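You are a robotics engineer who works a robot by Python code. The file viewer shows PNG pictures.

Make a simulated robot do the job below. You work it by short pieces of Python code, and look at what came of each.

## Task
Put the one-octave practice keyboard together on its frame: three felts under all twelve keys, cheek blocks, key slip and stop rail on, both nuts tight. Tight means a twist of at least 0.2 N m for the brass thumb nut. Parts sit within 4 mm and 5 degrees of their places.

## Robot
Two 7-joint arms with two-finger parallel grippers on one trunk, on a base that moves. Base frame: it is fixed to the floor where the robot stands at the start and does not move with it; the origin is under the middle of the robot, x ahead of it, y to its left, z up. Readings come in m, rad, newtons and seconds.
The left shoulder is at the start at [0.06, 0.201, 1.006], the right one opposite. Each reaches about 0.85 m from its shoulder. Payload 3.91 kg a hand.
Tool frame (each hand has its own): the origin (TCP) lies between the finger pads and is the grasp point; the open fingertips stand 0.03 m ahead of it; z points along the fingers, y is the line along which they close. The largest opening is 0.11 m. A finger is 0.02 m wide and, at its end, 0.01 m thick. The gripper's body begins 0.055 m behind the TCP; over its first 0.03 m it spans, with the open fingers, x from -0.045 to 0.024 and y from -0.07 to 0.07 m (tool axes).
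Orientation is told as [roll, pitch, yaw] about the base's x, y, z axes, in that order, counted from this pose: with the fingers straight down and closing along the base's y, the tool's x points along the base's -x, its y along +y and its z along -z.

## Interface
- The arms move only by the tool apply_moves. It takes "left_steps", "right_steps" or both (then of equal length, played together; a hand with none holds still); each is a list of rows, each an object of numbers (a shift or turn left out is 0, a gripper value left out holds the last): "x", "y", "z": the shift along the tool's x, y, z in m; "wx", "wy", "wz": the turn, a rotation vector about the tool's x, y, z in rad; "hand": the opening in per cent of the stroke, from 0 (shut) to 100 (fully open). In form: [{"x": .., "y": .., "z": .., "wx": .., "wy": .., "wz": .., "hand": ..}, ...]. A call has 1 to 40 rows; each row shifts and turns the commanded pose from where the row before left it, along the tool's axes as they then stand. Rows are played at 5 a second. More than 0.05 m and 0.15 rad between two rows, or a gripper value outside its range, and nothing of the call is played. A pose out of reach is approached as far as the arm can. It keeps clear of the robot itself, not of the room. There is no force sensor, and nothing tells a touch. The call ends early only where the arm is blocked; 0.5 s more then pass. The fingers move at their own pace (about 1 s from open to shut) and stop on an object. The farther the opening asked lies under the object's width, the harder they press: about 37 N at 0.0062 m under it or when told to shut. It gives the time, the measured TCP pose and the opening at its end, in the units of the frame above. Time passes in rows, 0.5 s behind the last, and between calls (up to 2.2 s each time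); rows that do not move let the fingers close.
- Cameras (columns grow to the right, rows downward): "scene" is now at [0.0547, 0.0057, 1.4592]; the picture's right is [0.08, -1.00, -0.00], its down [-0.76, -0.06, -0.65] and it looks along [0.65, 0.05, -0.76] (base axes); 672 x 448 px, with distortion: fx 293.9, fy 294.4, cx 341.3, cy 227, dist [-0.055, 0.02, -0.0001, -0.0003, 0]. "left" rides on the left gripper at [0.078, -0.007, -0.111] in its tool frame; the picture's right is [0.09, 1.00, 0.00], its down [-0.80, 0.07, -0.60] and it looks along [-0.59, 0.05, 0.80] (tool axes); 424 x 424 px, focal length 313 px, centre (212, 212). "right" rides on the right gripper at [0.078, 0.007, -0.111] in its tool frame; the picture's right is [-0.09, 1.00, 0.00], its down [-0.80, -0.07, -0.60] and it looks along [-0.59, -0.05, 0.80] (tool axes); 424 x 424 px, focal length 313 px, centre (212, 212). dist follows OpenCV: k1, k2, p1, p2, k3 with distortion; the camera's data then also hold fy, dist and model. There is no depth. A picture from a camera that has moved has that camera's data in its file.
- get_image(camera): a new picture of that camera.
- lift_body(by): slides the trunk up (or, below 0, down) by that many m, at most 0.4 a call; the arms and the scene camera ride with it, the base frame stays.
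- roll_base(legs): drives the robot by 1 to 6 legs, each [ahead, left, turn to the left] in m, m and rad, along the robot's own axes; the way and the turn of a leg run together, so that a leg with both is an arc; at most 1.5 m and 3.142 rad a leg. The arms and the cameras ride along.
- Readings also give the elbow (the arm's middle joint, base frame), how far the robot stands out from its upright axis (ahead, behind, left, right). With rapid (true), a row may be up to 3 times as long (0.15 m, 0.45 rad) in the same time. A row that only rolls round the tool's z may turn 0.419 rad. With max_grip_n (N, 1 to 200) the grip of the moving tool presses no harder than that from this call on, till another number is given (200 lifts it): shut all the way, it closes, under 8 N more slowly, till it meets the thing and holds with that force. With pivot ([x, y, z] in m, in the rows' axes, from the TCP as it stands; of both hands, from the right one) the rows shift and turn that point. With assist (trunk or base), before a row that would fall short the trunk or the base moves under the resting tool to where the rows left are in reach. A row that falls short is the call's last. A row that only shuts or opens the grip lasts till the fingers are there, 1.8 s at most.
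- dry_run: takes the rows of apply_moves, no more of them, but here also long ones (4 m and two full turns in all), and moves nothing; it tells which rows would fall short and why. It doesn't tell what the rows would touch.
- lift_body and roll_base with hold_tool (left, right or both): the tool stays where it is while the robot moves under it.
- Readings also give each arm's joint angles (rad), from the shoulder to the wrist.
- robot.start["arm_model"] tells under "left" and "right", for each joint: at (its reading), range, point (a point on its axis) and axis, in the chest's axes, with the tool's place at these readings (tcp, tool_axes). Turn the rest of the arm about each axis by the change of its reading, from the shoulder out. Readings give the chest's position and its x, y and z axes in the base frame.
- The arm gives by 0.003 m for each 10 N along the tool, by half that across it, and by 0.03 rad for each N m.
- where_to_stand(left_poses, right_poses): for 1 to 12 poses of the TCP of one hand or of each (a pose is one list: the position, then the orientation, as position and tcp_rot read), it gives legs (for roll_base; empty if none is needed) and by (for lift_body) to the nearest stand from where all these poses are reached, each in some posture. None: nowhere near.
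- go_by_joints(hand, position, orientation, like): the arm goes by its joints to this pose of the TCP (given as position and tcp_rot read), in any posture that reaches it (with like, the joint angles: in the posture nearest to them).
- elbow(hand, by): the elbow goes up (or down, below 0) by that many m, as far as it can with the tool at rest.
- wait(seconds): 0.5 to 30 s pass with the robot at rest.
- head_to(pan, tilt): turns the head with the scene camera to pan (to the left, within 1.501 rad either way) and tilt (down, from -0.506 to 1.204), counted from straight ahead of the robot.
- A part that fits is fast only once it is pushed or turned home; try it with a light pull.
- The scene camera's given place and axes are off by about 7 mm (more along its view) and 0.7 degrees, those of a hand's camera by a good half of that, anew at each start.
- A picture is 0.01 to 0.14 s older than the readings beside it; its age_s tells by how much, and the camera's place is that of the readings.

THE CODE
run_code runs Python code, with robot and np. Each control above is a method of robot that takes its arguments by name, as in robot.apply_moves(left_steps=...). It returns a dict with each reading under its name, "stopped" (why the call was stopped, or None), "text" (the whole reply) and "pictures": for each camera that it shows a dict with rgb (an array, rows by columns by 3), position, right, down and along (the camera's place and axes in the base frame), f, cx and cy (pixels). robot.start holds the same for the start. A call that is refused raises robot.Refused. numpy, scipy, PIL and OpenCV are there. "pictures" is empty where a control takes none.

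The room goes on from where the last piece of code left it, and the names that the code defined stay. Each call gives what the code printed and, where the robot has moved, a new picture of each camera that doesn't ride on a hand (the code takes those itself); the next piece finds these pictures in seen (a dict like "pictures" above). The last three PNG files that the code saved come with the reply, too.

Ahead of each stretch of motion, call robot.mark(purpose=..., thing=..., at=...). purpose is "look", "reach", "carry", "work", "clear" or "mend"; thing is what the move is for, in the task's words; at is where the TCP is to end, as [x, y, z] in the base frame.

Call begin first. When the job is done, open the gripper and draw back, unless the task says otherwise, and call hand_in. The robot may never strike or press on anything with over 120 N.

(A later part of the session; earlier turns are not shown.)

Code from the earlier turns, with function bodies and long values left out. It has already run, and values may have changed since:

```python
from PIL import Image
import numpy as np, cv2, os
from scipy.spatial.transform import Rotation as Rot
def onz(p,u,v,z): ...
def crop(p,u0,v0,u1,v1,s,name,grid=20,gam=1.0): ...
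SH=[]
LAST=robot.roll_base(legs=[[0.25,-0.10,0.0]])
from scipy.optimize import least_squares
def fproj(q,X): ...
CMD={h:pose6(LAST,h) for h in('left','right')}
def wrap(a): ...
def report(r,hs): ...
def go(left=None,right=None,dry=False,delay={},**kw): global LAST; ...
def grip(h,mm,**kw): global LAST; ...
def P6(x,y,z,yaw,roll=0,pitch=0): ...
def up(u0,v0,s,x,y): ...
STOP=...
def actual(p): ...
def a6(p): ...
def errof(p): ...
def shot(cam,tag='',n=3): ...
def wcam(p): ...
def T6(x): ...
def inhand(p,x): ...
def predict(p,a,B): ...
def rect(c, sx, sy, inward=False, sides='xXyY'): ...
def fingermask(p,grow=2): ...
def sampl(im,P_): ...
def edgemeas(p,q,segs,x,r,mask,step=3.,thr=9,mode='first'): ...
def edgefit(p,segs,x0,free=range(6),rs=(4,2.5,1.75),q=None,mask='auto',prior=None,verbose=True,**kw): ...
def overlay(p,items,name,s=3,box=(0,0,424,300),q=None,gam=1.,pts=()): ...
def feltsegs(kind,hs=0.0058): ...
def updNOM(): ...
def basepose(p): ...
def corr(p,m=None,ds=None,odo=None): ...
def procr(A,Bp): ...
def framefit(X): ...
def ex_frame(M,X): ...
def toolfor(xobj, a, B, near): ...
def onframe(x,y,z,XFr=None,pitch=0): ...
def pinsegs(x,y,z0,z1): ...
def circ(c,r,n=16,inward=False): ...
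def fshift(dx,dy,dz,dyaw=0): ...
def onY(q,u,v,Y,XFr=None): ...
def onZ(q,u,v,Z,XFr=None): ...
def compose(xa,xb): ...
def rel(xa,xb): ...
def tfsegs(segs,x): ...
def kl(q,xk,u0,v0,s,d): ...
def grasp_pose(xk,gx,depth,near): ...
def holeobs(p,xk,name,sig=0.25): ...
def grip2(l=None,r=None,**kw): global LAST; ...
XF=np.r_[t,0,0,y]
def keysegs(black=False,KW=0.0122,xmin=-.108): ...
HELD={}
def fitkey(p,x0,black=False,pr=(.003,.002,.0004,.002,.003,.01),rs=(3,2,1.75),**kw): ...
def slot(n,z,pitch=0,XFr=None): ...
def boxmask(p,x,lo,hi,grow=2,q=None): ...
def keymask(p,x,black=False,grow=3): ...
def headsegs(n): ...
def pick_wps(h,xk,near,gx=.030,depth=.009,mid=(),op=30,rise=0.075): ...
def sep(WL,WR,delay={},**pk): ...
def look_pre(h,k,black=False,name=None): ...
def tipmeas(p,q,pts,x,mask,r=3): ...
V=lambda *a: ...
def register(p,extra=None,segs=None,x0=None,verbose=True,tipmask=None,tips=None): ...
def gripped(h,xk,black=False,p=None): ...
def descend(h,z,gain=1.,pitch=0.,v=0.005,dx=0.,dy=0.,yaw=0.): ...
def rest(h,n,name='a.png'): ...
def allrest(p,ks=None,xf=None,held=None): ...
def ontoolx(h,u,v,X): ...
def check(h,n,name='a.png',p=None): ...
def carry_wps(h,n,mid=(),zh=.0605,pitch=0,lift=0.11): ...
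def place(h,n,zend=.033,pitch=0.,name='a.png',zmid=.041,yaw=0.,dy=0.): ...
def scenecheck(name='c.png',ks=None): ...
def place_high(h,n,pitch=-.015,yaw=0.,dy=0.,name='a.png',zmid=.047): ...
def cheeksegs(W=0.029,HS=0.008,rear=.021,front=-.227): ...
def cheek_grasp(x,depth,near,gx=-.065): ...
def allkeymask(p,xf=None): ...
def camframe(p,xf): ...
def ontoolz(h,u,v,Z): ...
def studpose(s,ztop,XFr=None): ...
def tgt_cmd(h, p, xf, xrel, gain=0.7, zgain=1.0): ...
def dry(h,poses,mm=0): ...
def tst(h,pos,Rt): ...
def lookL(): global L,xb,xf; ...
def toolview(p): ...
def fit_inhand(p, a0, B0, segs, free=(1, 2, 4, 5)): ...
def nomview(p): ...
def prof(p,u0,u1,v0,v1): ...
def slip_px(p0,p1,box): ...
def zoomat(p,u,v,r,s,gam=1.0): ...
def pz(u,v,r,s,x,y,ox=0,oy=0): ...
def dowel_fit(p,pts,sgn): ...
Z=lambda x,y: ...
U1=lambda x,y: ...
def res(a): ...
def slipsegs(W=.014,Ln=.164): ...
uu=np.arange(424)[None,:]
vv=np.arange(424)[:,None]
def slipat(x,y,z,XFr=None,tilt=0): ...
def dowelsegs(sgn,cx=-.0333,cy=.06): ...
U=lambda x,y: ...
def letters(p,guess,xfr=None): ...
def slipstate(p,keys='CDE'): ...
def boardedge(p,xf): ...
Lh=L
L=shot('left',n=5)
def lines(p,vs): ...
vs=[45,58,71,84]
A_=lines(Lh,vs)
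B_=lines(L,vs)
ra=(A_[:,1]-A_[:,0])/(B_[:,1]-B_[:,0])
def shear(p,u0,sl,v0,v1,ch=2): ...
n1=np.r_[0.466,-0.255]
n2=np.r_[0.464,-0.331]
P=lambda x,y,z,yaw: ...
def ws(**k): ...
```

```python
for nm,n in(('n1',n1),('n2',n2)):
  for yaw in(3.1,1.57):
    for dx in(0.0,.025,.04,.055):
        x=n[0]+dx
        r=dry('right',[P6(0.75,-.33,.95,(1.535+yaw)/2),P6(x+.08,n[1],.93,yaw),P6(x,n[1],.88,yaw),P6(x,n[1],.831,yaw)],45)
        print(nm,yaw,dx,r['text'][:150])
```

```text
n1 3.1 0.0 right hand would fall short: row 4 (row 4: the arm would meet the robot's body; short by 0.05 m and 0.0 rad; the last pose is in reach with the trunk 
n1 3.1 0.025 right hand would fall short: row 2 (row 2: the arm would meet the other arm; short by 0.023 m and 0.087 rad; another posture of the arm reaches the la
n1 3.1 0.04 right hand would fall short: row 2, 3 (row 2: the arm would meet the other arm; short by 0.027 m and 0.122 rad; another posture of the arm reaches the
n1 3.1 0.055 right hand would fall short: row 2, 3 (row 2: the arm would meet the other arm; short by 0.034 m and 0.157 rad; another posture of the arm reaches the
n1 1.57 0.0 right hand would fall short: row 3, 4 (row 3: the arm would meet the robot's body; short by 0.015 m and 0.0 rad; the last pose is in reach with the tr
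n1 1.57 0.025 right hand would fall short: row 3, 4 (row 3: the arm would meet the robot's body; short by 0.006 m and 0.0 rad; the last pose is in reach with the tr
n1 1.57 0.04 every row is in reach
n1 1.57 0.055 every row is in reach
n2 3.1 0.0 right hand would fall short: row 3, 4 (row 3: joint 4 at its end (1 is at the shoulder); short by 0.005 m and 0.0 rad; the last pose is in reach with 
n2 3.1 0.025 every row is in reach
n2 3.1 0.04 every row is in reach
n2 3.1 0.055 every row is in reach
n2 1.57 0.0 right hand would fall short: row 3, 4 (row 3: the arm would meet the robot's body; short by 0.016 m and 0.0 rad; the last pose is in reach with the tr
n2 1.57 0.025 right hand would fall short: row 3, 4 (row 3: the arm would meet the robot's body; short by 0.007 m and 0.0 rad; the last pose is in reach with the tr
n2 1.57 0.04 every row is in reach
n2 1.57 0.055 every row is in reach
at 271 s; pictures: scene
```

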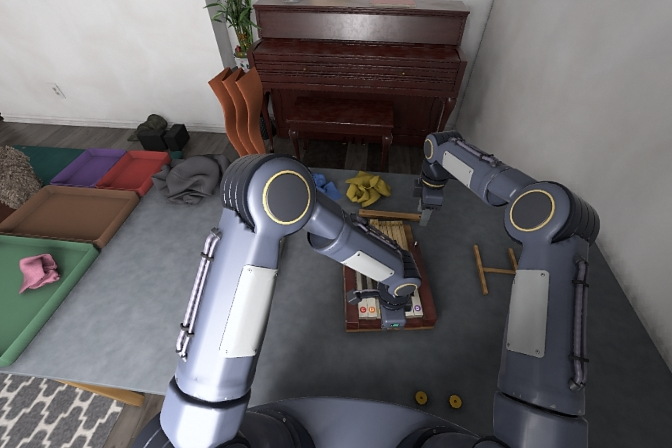

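```python
for yaw in(-1.46,-2.3,-3.1,-.6):
    for dx in(.046,):
        x=n1[0]+dx
        r=dry('left',[P6(0.62,-.17,.93,-1.46),P6(x+.03,n1[1]+.03,.91,yaw),P6(x,n1[1],.88,yaw),P6(x,n1[1],.831,yaw)],45)
        print(yaw,dx,r['text'][:250])
ims=[]
for i,p in enumerate(SH):
    if p['cam']=='scene': continue
    for n in(n1,n2):
        X=np.r_[n,.81]; q=wcam(p); d=(X-q['position'])@q['along']
        if d<0.03: continue
        uv=fproj(q,X)[0]
        if 12<uv[0]<412 and 8<uv[1]<280 and not fingermask(p)[int(uv[1]),int(uv[0])]:
            v_=(X-q['position']); print(i,p['cam'],uv.round(0),round(d,3),(v_/np.linalg.norm(v_)).round(2)); ims.append((d,zoomat(p,uv[0],uv[1],28,8)))
ims=[m for d,m in sorted(ims,key=lambda t:t[0])][:6]
while len(ims)<6: ims.append(ims[0]*0)
Image.fromarray(np.vstack([np.hstack(ims[:3]),np.hstack(ims[3:6])])).save('c.png')
```

```text
-1.46 0.046 every row is in reach
-2.3 0.046 every row is in reach
-3.1 0.046 every row is in reach
-0.6 0.046 left hand would fall short: row 4 (row 4: the arm would meet the robot's body; short by 0.005 m and 0.0 rad; the last pose is in reach with the trunk moved by -0.05 m; with assist the robot looks for a place from which the rows are in reach)
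2 right [244. 166.] 0.428 [ 0.47  0.06 -0.88]
2 right [189. 170.] 0.431 [ 0.47 -0.12 -0.88]
at 271 s; pictures: scene, c.png
```

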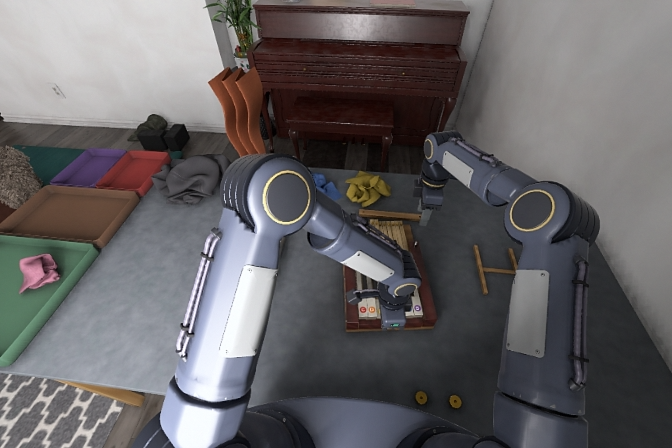

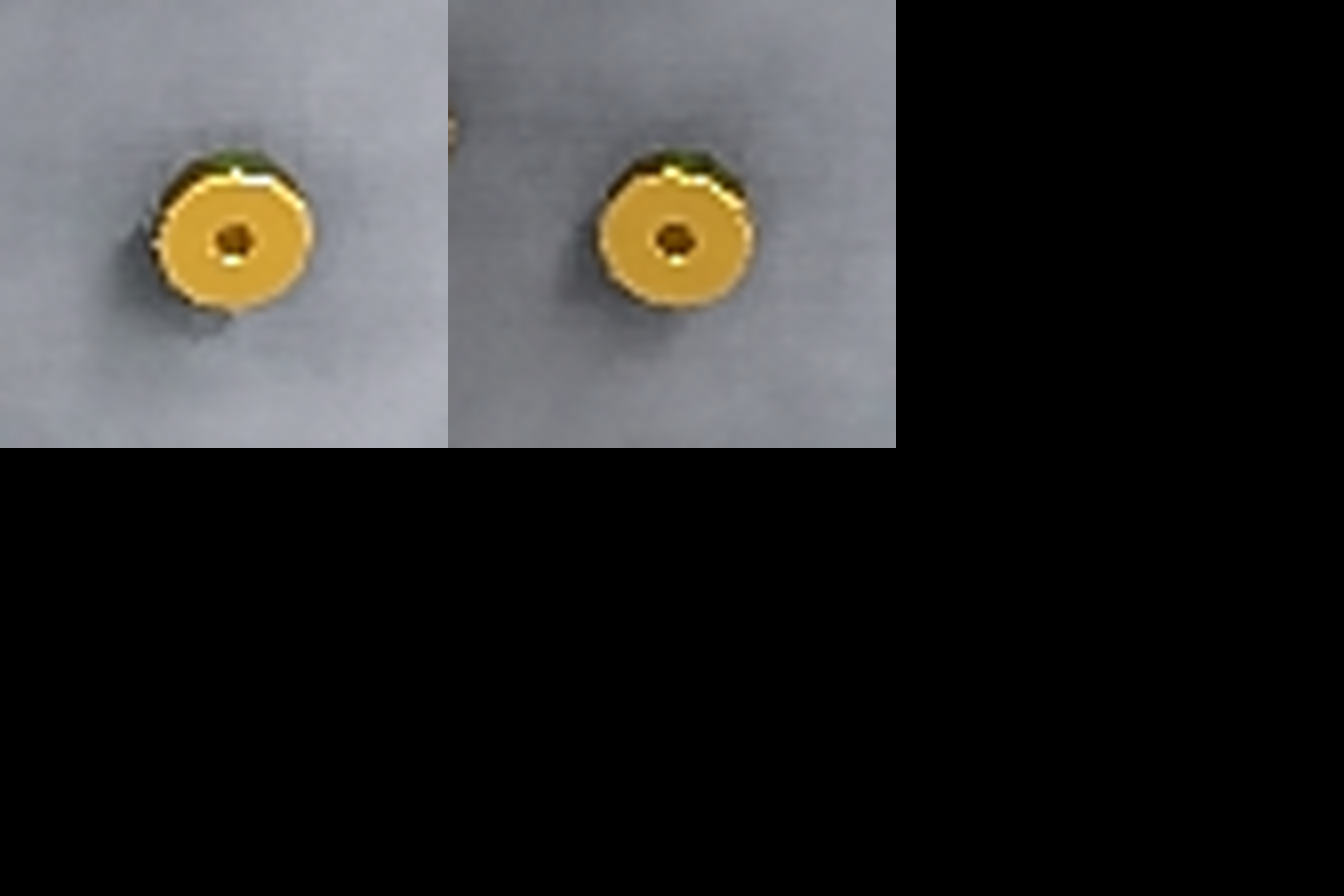

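```python
Rr=shot('right',n=5)
crop(Rr,20,40,110,130,12,'c.png',grid=10,gam=0.8)
ims=[]
for i in(20,21,22):
    ims.append(cv2.resize(SH[i]['rgb'][:300],None,fx=1.6,fy=1.6,interpolation=cv2.INTER_CUBIC)); print(SH[i]['cam'],a6(SH[i]))
ims.append(cv2.resize(Rr['rgb'][:300],None,fx=1.6,fy=1.6,interpolation=cv2.INTER_CUBIC))
Image.fromarray(np.vstack([np.hstack(ims[:2]),np.hstack(ims[2:])])).save('d.png')
```

```text
right [ 0.939  -0.1495  0.8617 -0.053   0.0012  1.6908]
right [ 0.9372 -0.1527  0.857  -0.0505  0.0023  1.6827]
right [ 0.9375 -0.1536  0.8554 -0.0513  0.0024  1.6818]
at 271 s; pictures: c.png, d.png
```

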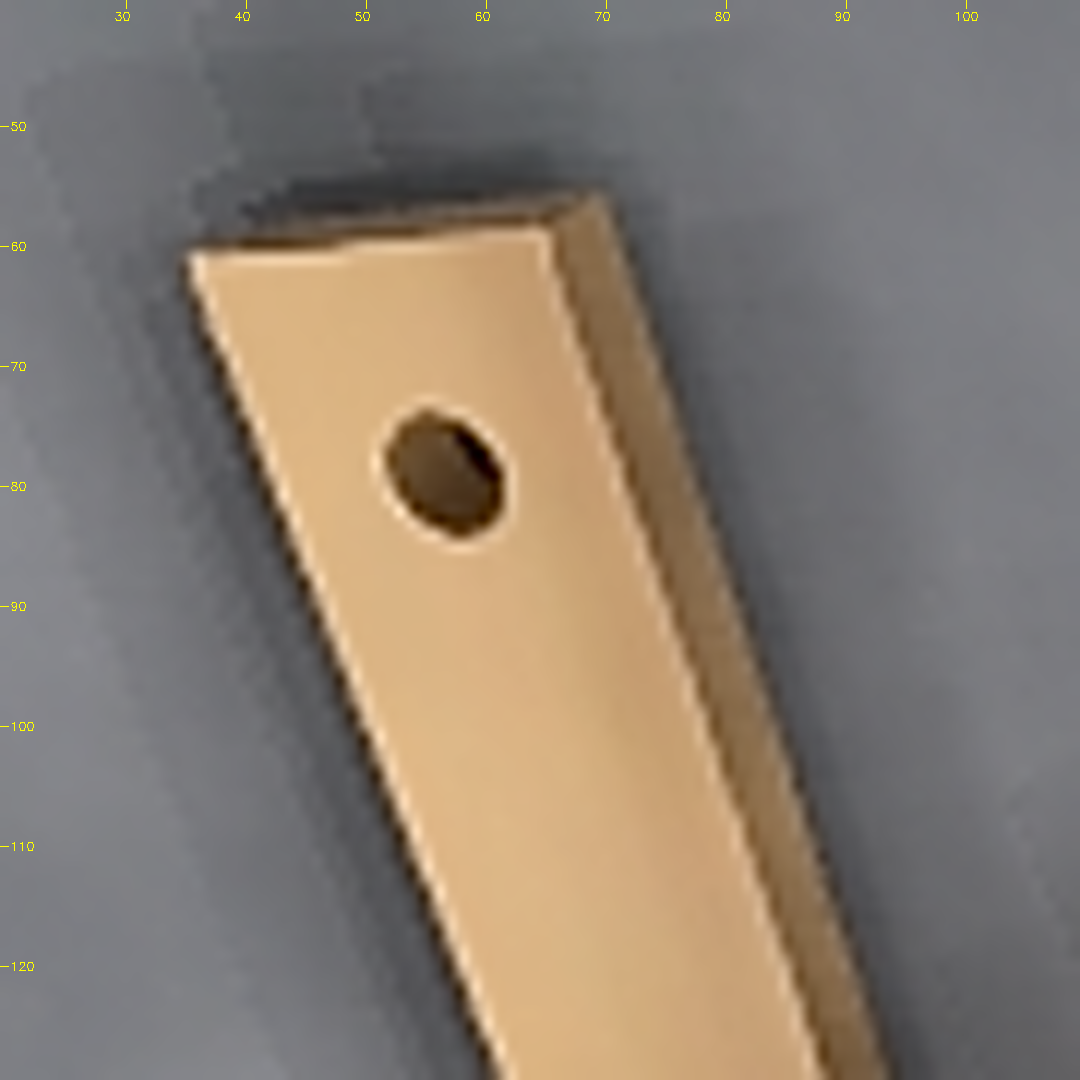

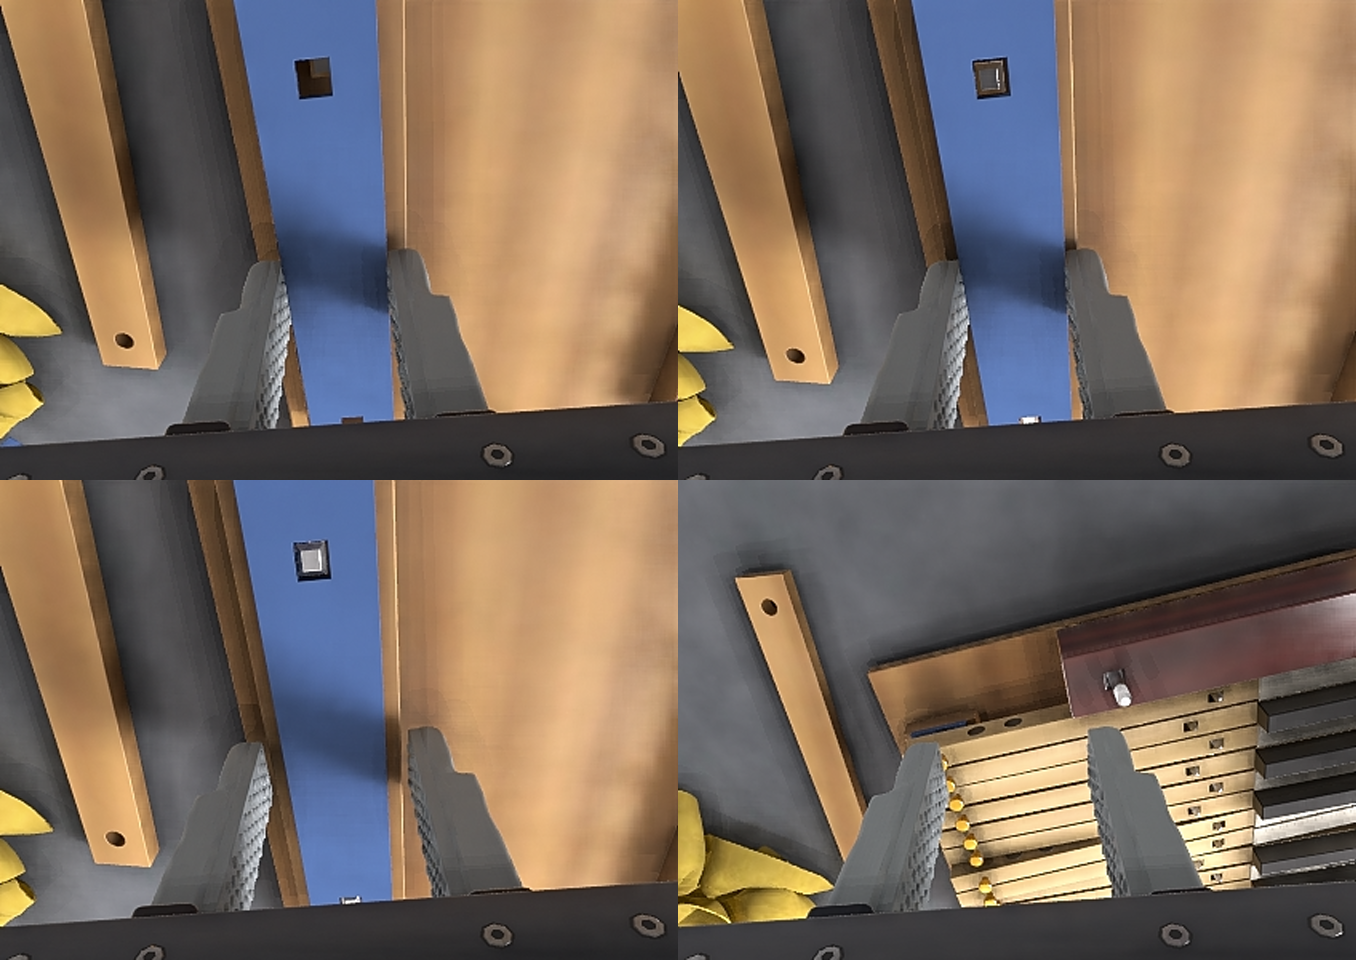

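```python
U=lambda x,y:np.array(up(20,40,12,x,y)); q=wcam(Rr); q2=wcam(SH[22])
def res(a):
    hx,hy,yaw,H,W,E,off,D=a; R_=Rot.from_euler('z',yaw).as_matrix(); o=np.r_[hx,hy,0.8003]; P_=lambda x,y,z:o+R_@[x,y,z]
    # x along the rail towards the left hole; y>0 = towards the robot
    e=(fproj(q,np.array([P_(-E,-W/2+off,H),P_(-E,W/2+off,H),P_(-E,W/2+off,0),P_(0,0,H)]))-np.array([U(186,252),U(551,226),U(603,192),U(446,474)])).ravel()
    for y,z,uv in((-W/2+off,H,U(496,1080)),(W/2+off,H,U(828,1080)),(W/2+off,0,U(893,1080))):
        A_,B_=fproj(q,np.array([P_(0,y,z),P_(.08,y,z)])); n_=np.r_[(B_-A_)[1],-(B_-A_)[0]]; e=np.r_[e,(uv-A_)@n_/np.linalg.norm(n_)]
    e=np.r_[e,.3*(fproj(q2,P_(D,0,H))[0]-np.array([115/1.6-.2,(839-480)/1.6-.2]))]
    return e
s=least_squares(res,[1.022,-.302,1.535,.012,.022,.015,0,.198],x_scale=.001); print(s.x*1000,s.fun.round(2))
print(np.linalg.norm(onz(q,*U(384,465),.812)-onz(q,*U(507,485),.812)))
```

```text
[1024.0232 -301.2453 1529.5396   10.4306   24.6155   14.5853    0.1421  198.1399] [-0.2   0.36 -0.21 -0.29  0.25  0.    0.08 -0.03 -0.27 -0.2   0.28 -0.23  0.06]
0.008032741806621696
at 271 s; pictures: none, as the robot has not moved
```

```python
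RAIL=dict(h=np.r_[1.0240,-.30125],yaw=1.5295,H=.0104,W=.0246,E=.0146)
c=CMD['left'].copy(); l1=c.copy(); l1[2]=0.915
l2=P6(0.595,-0.175,0.945,-1.46)
robot.mark(purpose='clear',thing='key slip',at=[0.595,-0.175,0.945])
go(left=[(l1,None,.02),(l2,46,0)],v=0.03,acc=.008)
L=shot('left',n=5); crop(L,0,0,424,300,3,'c.png',gam=.8)
ws(right_poses=[P(1.0266,-.2393,.83,1.53),P(1.0266,-.2393,.93,1.53)])
```

```text
left t 273.3 at [ 0.5943 -0.1735  0.9453 -0.002  -0.004  -1.459 ] err mm/mrad [-0.7  1.5  0.3 -2.  -4.   1. ] grip 0.0455 J [-0.508, 0.859, 0.333, 1.85, -0.691, 0.85, -0.129] chest z 1.1062
legs: [[0.225, 0.3, 0.0], [0.0, 0.0, 0.262]] | by: 0.0
at 273 s; pictures: scene, c.png
```

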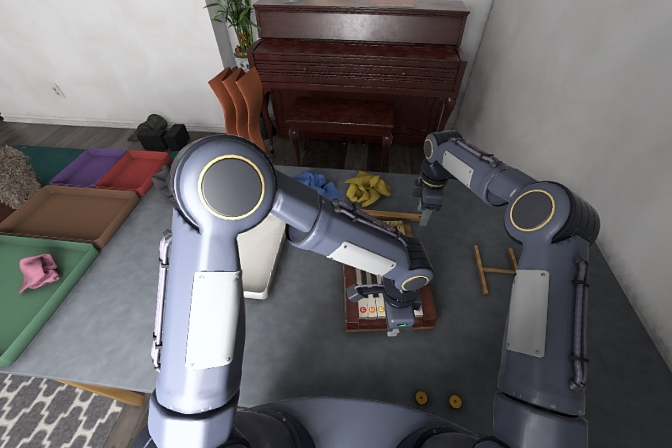

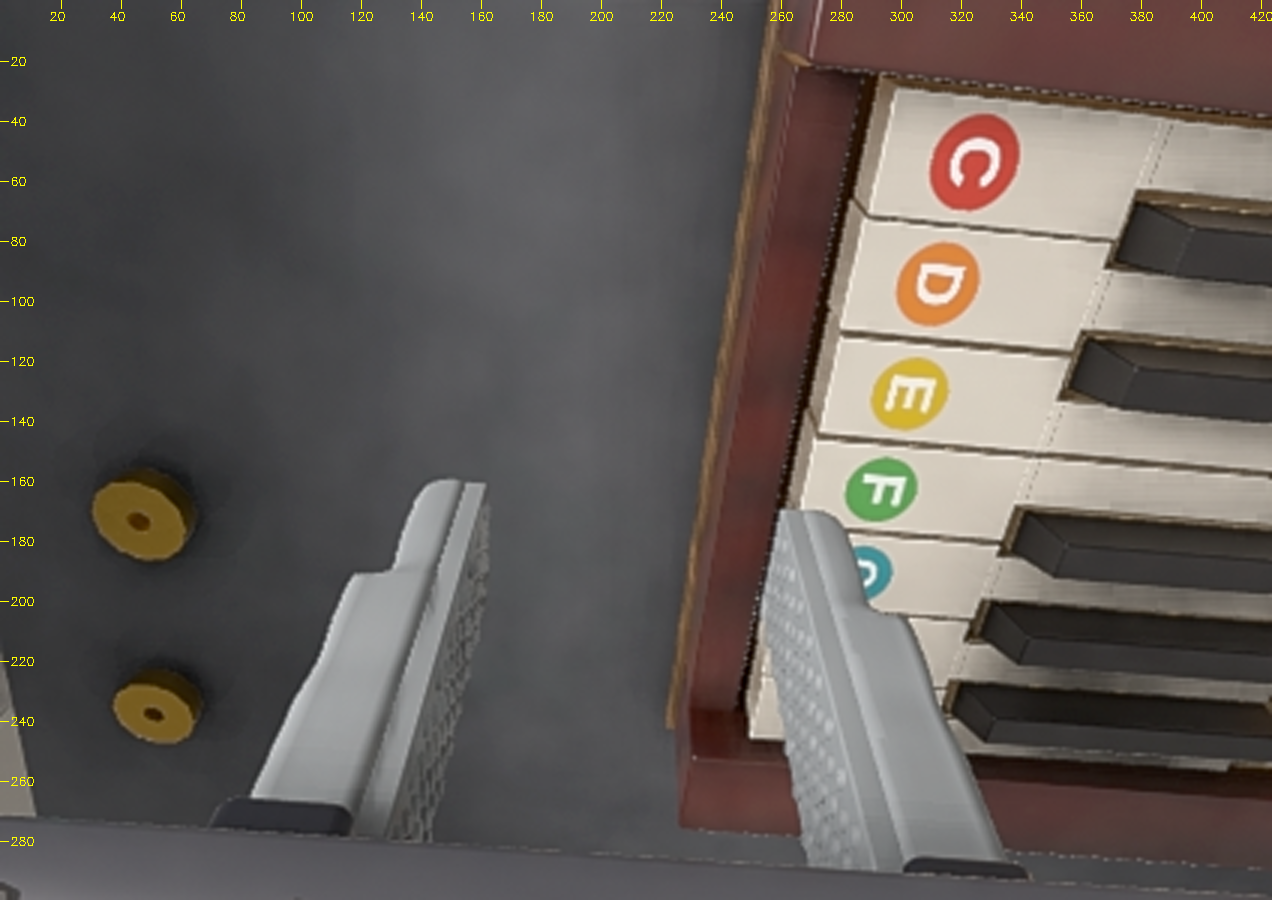

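```python
for x in(0.93,0.95,0.97,0.99,1.01,1.03,1.06,1.10):
    print(x,end=' R: '); ws(right_poses=[P(x,-.305,.86,1.53)])
    print(x,end=' L: '); ws(left_poses=[P(x,.097,.86,-1.53)])
print(LAST['stands out'])
```

```text
0.93 R: legs: [[0.15, 0.0, 0.0]] | by: 0.0
0.93 L: legs: [[0.15, 0.0, 0.0]] | by: 0.0
0.95 R: legs: [[0.15, 0.0, 0.0]] | by: 0.0
0.95 L: legs: [[0.15, 0.0, 0.0]] | by: 0.0
0.97 R: legs: [[0.15, 0.0, 0.0]] | by: 0.0
0.97 L: legs: [[0.15, 0.0, 0.0]] | by: 0.0
0.99 R: legs: [[0.15, 0.0, 0.0]] | by: 0.0
0.99 L: legs: [[0.15, 0.0, 0.0]] | by: 0.0
1.01 R: legs: [[0.15, -0.15, 0.0], [0.0, 0.0, 0.262]] | by: 0.0
1.01 L: legs: [[0.15, 0.075, 0.0], [0.0, 0.0, -0.262]] | by: 0.0
1.03 R: legs: [[0.15, -0.15, 0.0], [0.0, 0.0, 0.262]] | by: 0.0
1.03 L: legs: [[0.15, 0.075, 0.0], [0.0, 0.0, -0.262]] | by: 0.0
1.06 R: legs: [[0.15, -0.225, 0.0], [0.0, 0.0, 0.524]] | by: 0.0
1.06 L: legs: [[0.15, 0.075, 0.0], [0.0, 0.0, -0.524]] | by: 0.0
1.1 R: legs: [[0.15, -0.225, 0.0], [0.0, 0.0, 0.524]] | by: 0.0
1.1 L: legs: [[0.15, 0.075, 0.0], [0.0, 0.0, -0.524]] | by: 0.0
[0.708, 0.287, 0.296, 0.326]
at 273 s; pictures: scene
```

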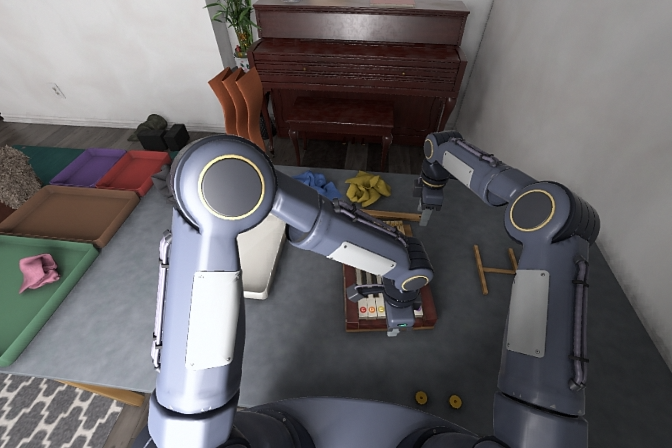

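```python
def roll(legs):
    global LAST,STOP
    b0=np.array(LAST['robot x, y, heading']); pre={h:np.r_[LAST[h+'_position'],LAST[h+'_tcp_rot']] for h in CMD}
    LAST=robot.roll_base(legs=legs); STOP+=1
    b1=np.array(LAST['robot x, y, heading']); da=b1[2]-b0[2]; R_=Rot.from_euler('z',da).as_matrix()[:2,:2]
    for h in CMD:
        CMD[h][:2]=b1[:2]+R_@(CMD[h][:2]-b0[:2]); CMD[h][5]+=da
    print('base',b0,'->',b1,LAST['stopped']); report(LAST,['left','right']); return LAST
robot.mark(purpose='reach',thing='stop rail',at=[1.0266,-0.2393,0.8303])
roll([[0.11,0,0]])
Rr=shot('right',n=5); crop(Rr,0,0,424,300,3,'c.png',gam=.9)
```

```text
base [ 0.2512 -0.1028 -0.003 ] -> [ 0.3591 -0.1012  0.002 ] None
left t 274.9 at [ 0.7049 -0.1723  0.9453 -0.001  -0.003  -1.455 ] err mm/mrad [ 1.6 -0.6  0.3 -1.  -3.   0. ] grip 0.0455 J [-0.51, 0.857, 0.333, 1.85, -0.691, 0.852, -0.127] chest z 1.1059
right t 274.9 at [ 1.0126 -0.2686  0.9667  0.002  -0.004   1.545 ] err mm/mrad [-1.1 -3.5  1.7  2.  -4.   5. ] grip 0.0452 J [-0.012, 1.093, 0.225, 0.836, -0.564, 1.312, -1.255] chest z 1.1059
at 275 s; pictures: scene, c.png
```

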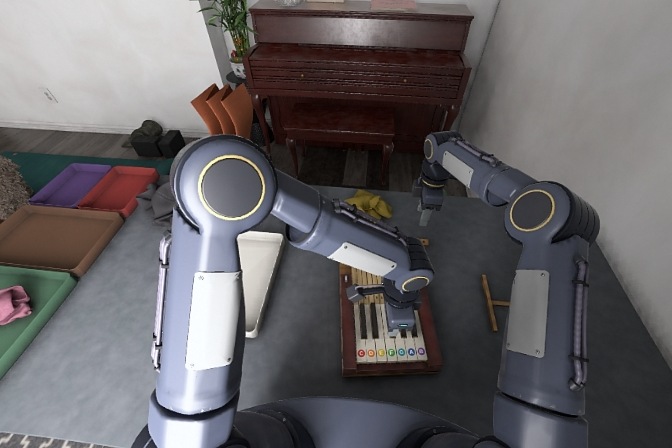

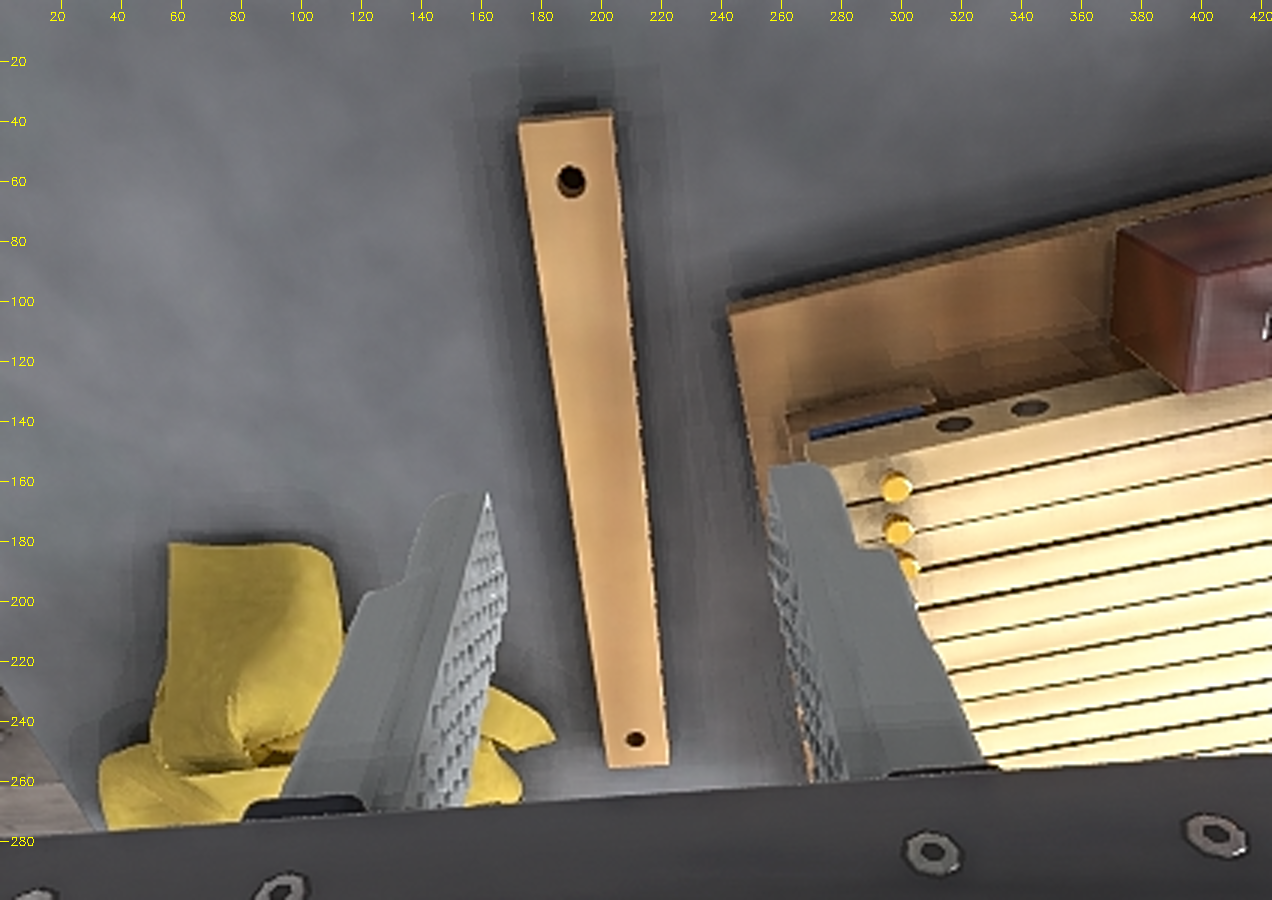

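```python
CMD['right'][[0,1,5]]=[0.905+.1105,-.27+.0005,1.536]; CMD['left'][[0,1,5]]=[.595+.1105,-.175+.001,-1.459]
print(errof(Rr)*1000)
def railsegs(W=.0246,E=.0146,D=.198,r=.004):
    sg=circ([0,0,0],r,12,True)+circ([D,0,0],r,8,True)
    for s_ in(1,-1):
        for a_,b_ in((-E,.04),(.04,.12),(.12,D+E)): sg.append((V(a_,s_*W/2,0),V(b_,s_*W/2,0),V(0,s_,0),'max'))
    sg+=[(V(-E,-W/2,0),V(-E,W/2,0),V(-1,0,0),'max'),(V(D+E,-W/2,0),V(D+E,W/2,0),V(1,0,0),'max')]
    return sg
RS=railsegs()
x0=np.r_[RAIL['h'],.8107,0,0,RAIL['yaw']]
q=wcam(Rr); print(onz(q,571/3-.33,181/3-.33,.8107),onz(q,635.5/3-.33,739/3-.33,.8107))
xr,_=edgefit(Rr,RS,x0,free=(0,1,5)); xr2,_=edgefit(Rr,RS,xr,free=(0,1,2,5))
overlay(Rr,[(RS,xr)],'o.png',s=4,box=(100,0,400,280))
# gaps to board and cloth
print('board corner',onz(q,731/3,312/3,.8129),'cloth',onz(q,555/3,742/3,.81),onz(q,335/3,560/3,.84))
```

```text
[-2.0164 -3.1465  2.0958  2.0617 -3.3681  5.7162]
[ 1.024  -0.3009  0.8107] [ 1.0312 -0.1024  0.8107]
fit [ 1.0239 -0.3006  0.8107  0.      0.      1.5336] n 158 med|e| 0.14 inl 0.96 sd [0.05 0.09 0.56]
fit [ 1.0239 -0.3006  0.8107  0.      0.      1.5336] n 158 med|e| 0.14 inl 0.96 sd [0.06 0.12 0.38 0.56]
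board corner [ 0.9842 -0.2622  0.8129] cloth [ 1.0623 -0.1035  0.81  ] [ 1.1082 -0.2119  0.84  ]
at 275 s; pictures: o.png
```

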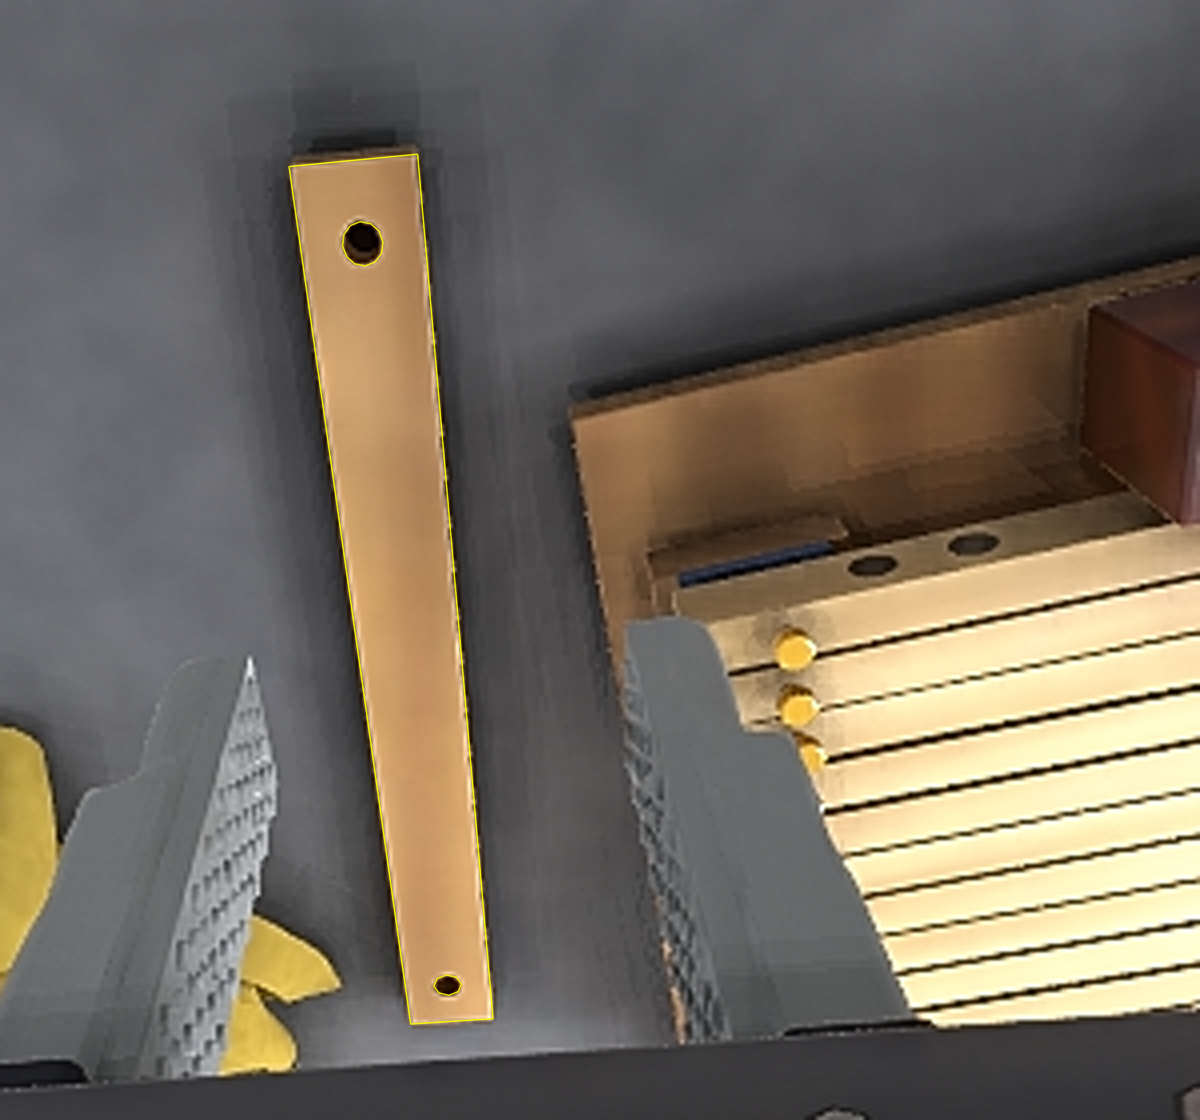

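```python
aR=np.r_[.062,0,.0198]; BR=np.diag([-1.,1,-1])   # rail +x points away from the camera side
g=toolfor(xr,aR,BR,1.535)-np.r_[-.002,.001,.002,0,-.002,.005]; print(g)
g1=g+np.r_[0,0,.06,0,0,0]
go(right=[(g1,38,.03),(g,38,0)],v=0.03,acc=.007)
Rr=shot('right',n=4)
xr,_=edgefit(Rr,RS,xr,free=(0,1,5)); print(inhand(Rr,xr),errof(Rr)*1000)
overlay(Rr,[(RS,xr)],'o.png',s=3,box=(0,0,424,300))
```

```text
[ 1.0282 -0.2396  0.8285  0.      0.002   1.5286]
right t 277.2 at [ 1.0251 -0.2369  0.8304 -0.001   0.002   1.543 ] err mm/mrad [-3.1  2.7  1.9 -1.   0.  14.4] grip 0.0375 J [-0.01, 1.384, 0.182, 0.705, -0.59, 1.145, -1.227] chest z 1.106
fit [ 1.0232 -0.3012  0.8107  0.      0.      1.5347] n 194 med|e| 0.29 inl 0.89 sd [0.03 0.09 0.58]
(array([ 0.0641, -0.0015,  0.0202]), array([[-1.    , -0.008 ,  0.0018],
       [-0.008 ,  1.    , -0.0007],
       [-0.0018, -0.0007, -1.    ]])) [-4.6799  2.6155  2.3309 -0.7124 -0.1785 14.1158]
at 277 s; pictures: scene, o.png
```

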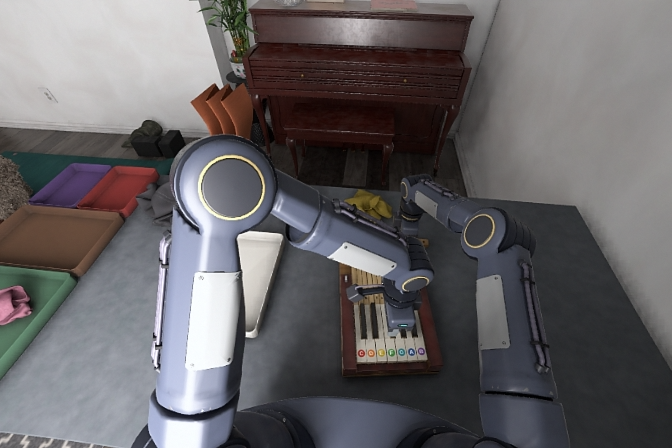

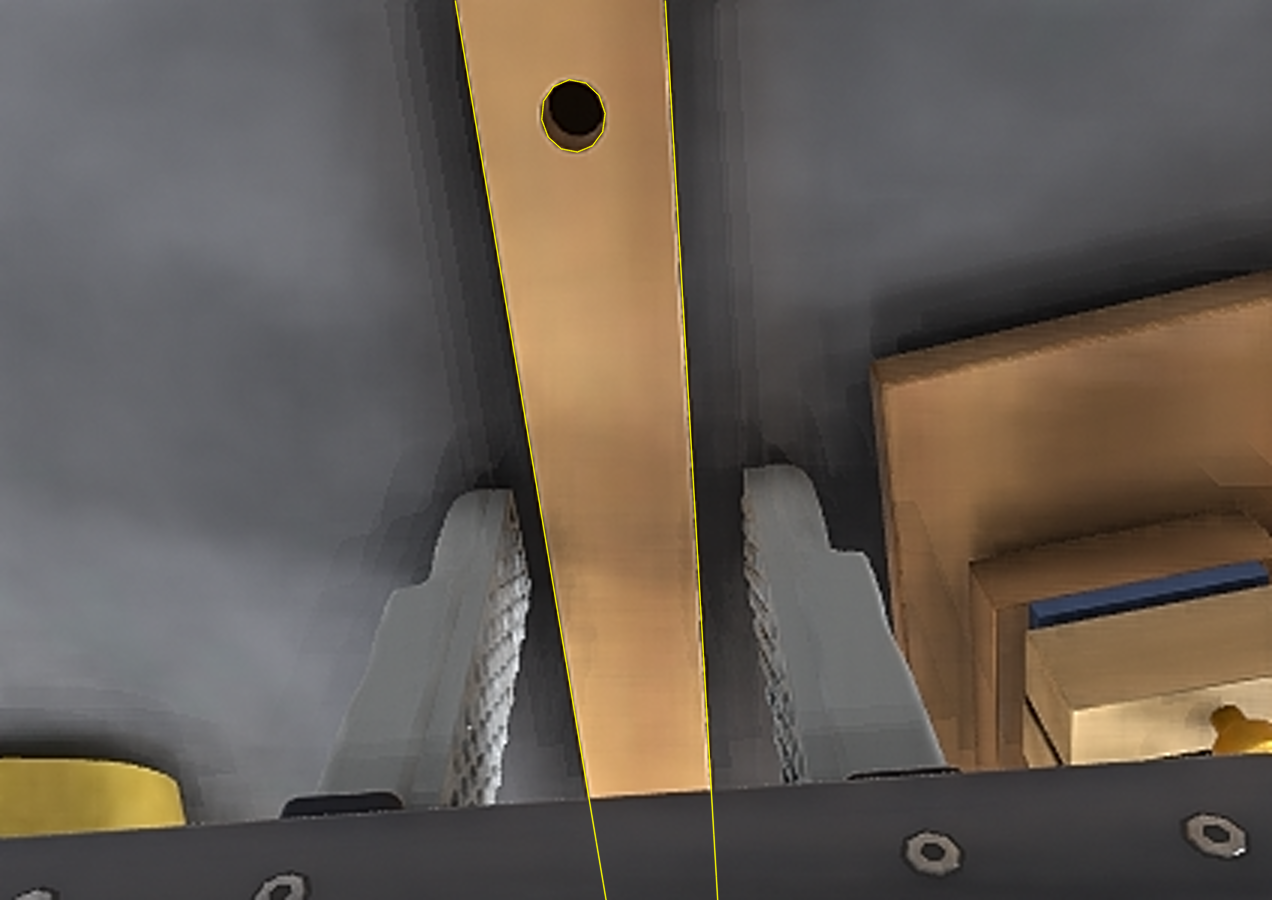

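```python
grip('right',0)
Rr=shot('right',n=5)
bodyR=(vv>274-uu*0.0625)
xr,_=edgefit(Rr,RS,xr,free=(0,1,5),mask=bodyR); aR,BR=inhand(Rr,xr); print(aR*1000,BR)
HELD['right']={'a':aR,'B':BR}; Rgrip=Rr
overlay(Rr,[(RS,xr)],'o.png',s=3,box=(0,0,424,300))
def railat(z,XFr=None): return compose(XF if XFr is None else XFr,np.r_[.1868,-.099,z,0,0,np.pi/2])
gT=toolfor(railat(.10),aR,BR,1.68); print(gT)
g=gT+np.r_[.156+.003,-.0015,-.002,0,0,-.008]
c=CMD['right'].copy(); c[2]=.915
WR=[(c,None,.04),(g,None,0)]
go(right=WR,dry=True)
```

```text
right t 278.7 at [ 1.0253 -0.2378  0.8306  0.001   0.      1.543 ] err mm/mrad [-2.9  1.8  2.1  1.  -2.  14.4] grip 0.0227 J [-0.009, 1.384, 0.183, 0.702, -0.588, 1.147, -1.229] chest z 1.106
fit [ 1.0218 -0.3009  0.8107  0.      0.      1.529 ] n 189 med|e| 0.25 inl 0.84 sd [0.03 0.11 0.5 ]
[63.2397  0.4116 20.5676] [[-0.9999 -0.0132  0.0014]
 [-0.0132  0.9999  0.0014]
 [-0.0014  0.0014 -1.    ]]
[ 0.8502 -0.198   0.9383  0.0014  0.0014  1.6968]
7 rows: every row is in reach
at 279 s; pictures: scene, o.png
```

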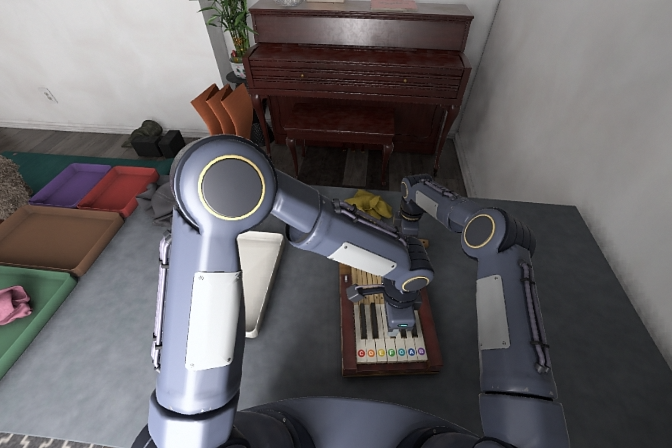

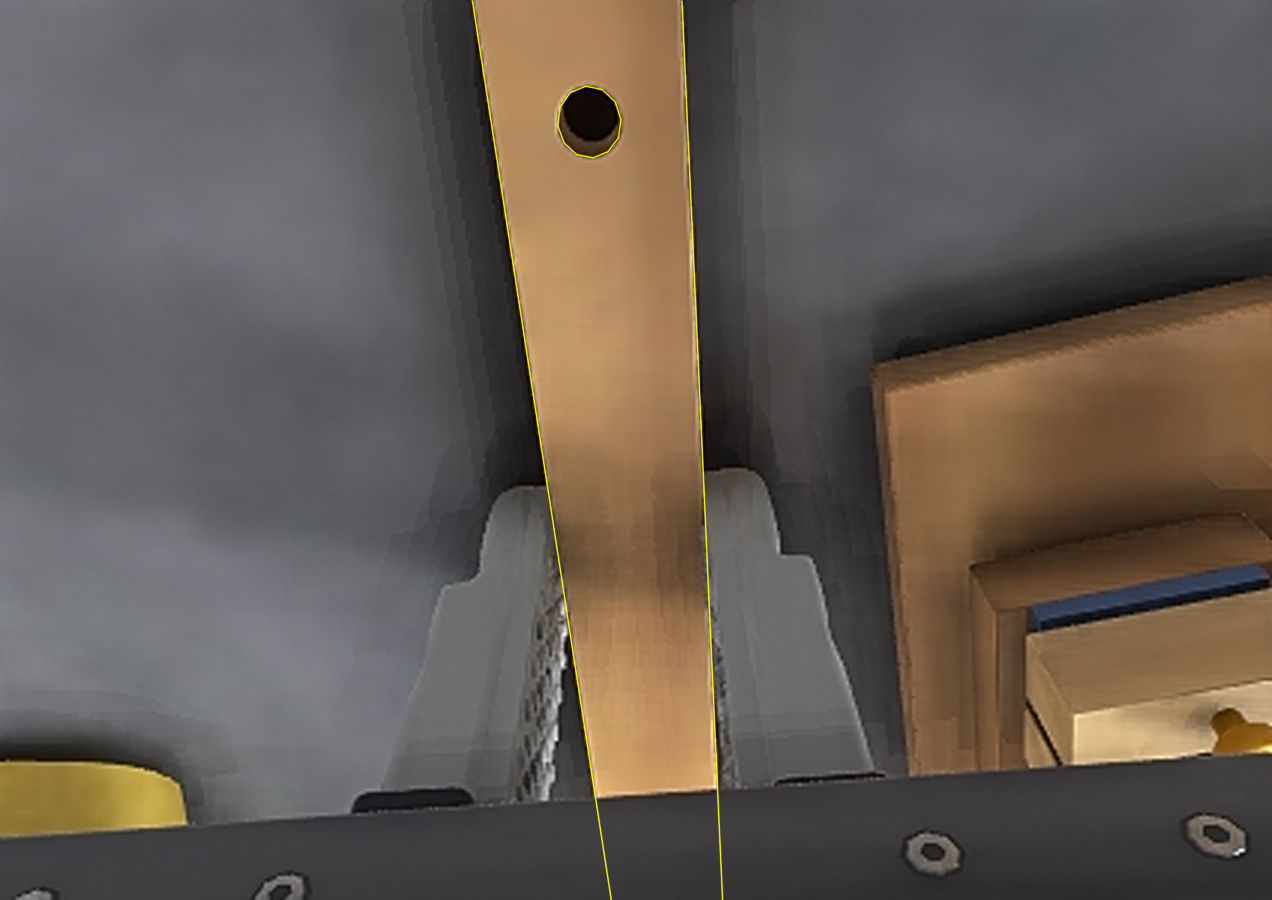

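```python
robot.mark(purpose='carry',thing='stop rail',at=[0.850,-0.198,0.8905])
go(right=WR,v=0.03,acc=.008)
Rr=shot('right',n=3)
print(slip_px(Rgrip,Rr,(180,24,214,58)))
pre={h:CMD[h].copy() for h in CMD}; rd0=LAST
if LAST['right_grip_width']>0.02:
    roll([[-0.156,0,0]])
    print(rd0['chest position'],LAST['chest position'],rd0['chest axes'][0],LAST['chest axes'][0])
    for h in CMD: print(h,np.array(LAST[h+'_position'])-rd0[h+'_position'],np.array(LAST[h+'_tcp_rot'])-rd0[h+'_tcp_rot'])
Rr=shot('right',n=5); L=shot('left',n=5)
crop(Rr,0,0,424,300,3,'c.png',gam=.9); crop(L,0,0,424,300,3,'d.png',gam=.8)
```

```text
right t 280.6 at [ 1.0036 -0.1969  0.9386  0.002  -0.008   1.7   ] err mm/mrad [-5.6  2.6  2.3  0.6 -9.4 11.2] grip 0.0227 J [-0.11, 1.173, 0.223, 0.85, -0.572, 1.26, -1.279] chest z 1.1053
(np.int64(0), np.int64(0), 0.8486631512641907)
base [ 0.359  -0.1012 -0.    ] -> [ 0.2077 -0.1011 -0.005 ] None
left t 282.4 at [ 0.5487 -0.1731  0.9451  0.001  -0.005  -1.455 ] err mm/mrad [-5.1  2.5  0.1  1.  -5.   9. ] grip 0.0455 J [-0.51, 0.857, 0.333, 1.85, -0.691, 0.852, -0.126] chest z 1.1063
right t 282.4 at [ 0.8487 -0.1965  0.939   0.001  -0.008   1.698 ] err mm/mrad [-8.7  6.1  2.7 -0.4 -9.4 14.2] grip 0.0227 J [-0.108, 1.173, 0.223, 0.85, -0.572, 1.26, -1.279] chest z 1.1063
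[0.3631, -0.1037, 1.1053] [0.2073, -0.1019, 1.1063] [1.0, -0.0027, -0.0025] [1.0, -0.0027, -0.0022]
left [-0.1537  0.0003 -0.0013] [0.002 0.    0.   ]
right [-0.1549  0.0004  0.0004] [-0.001  0.    -0.002]
at 282 s; pictures: scene, c.png, d.png
```

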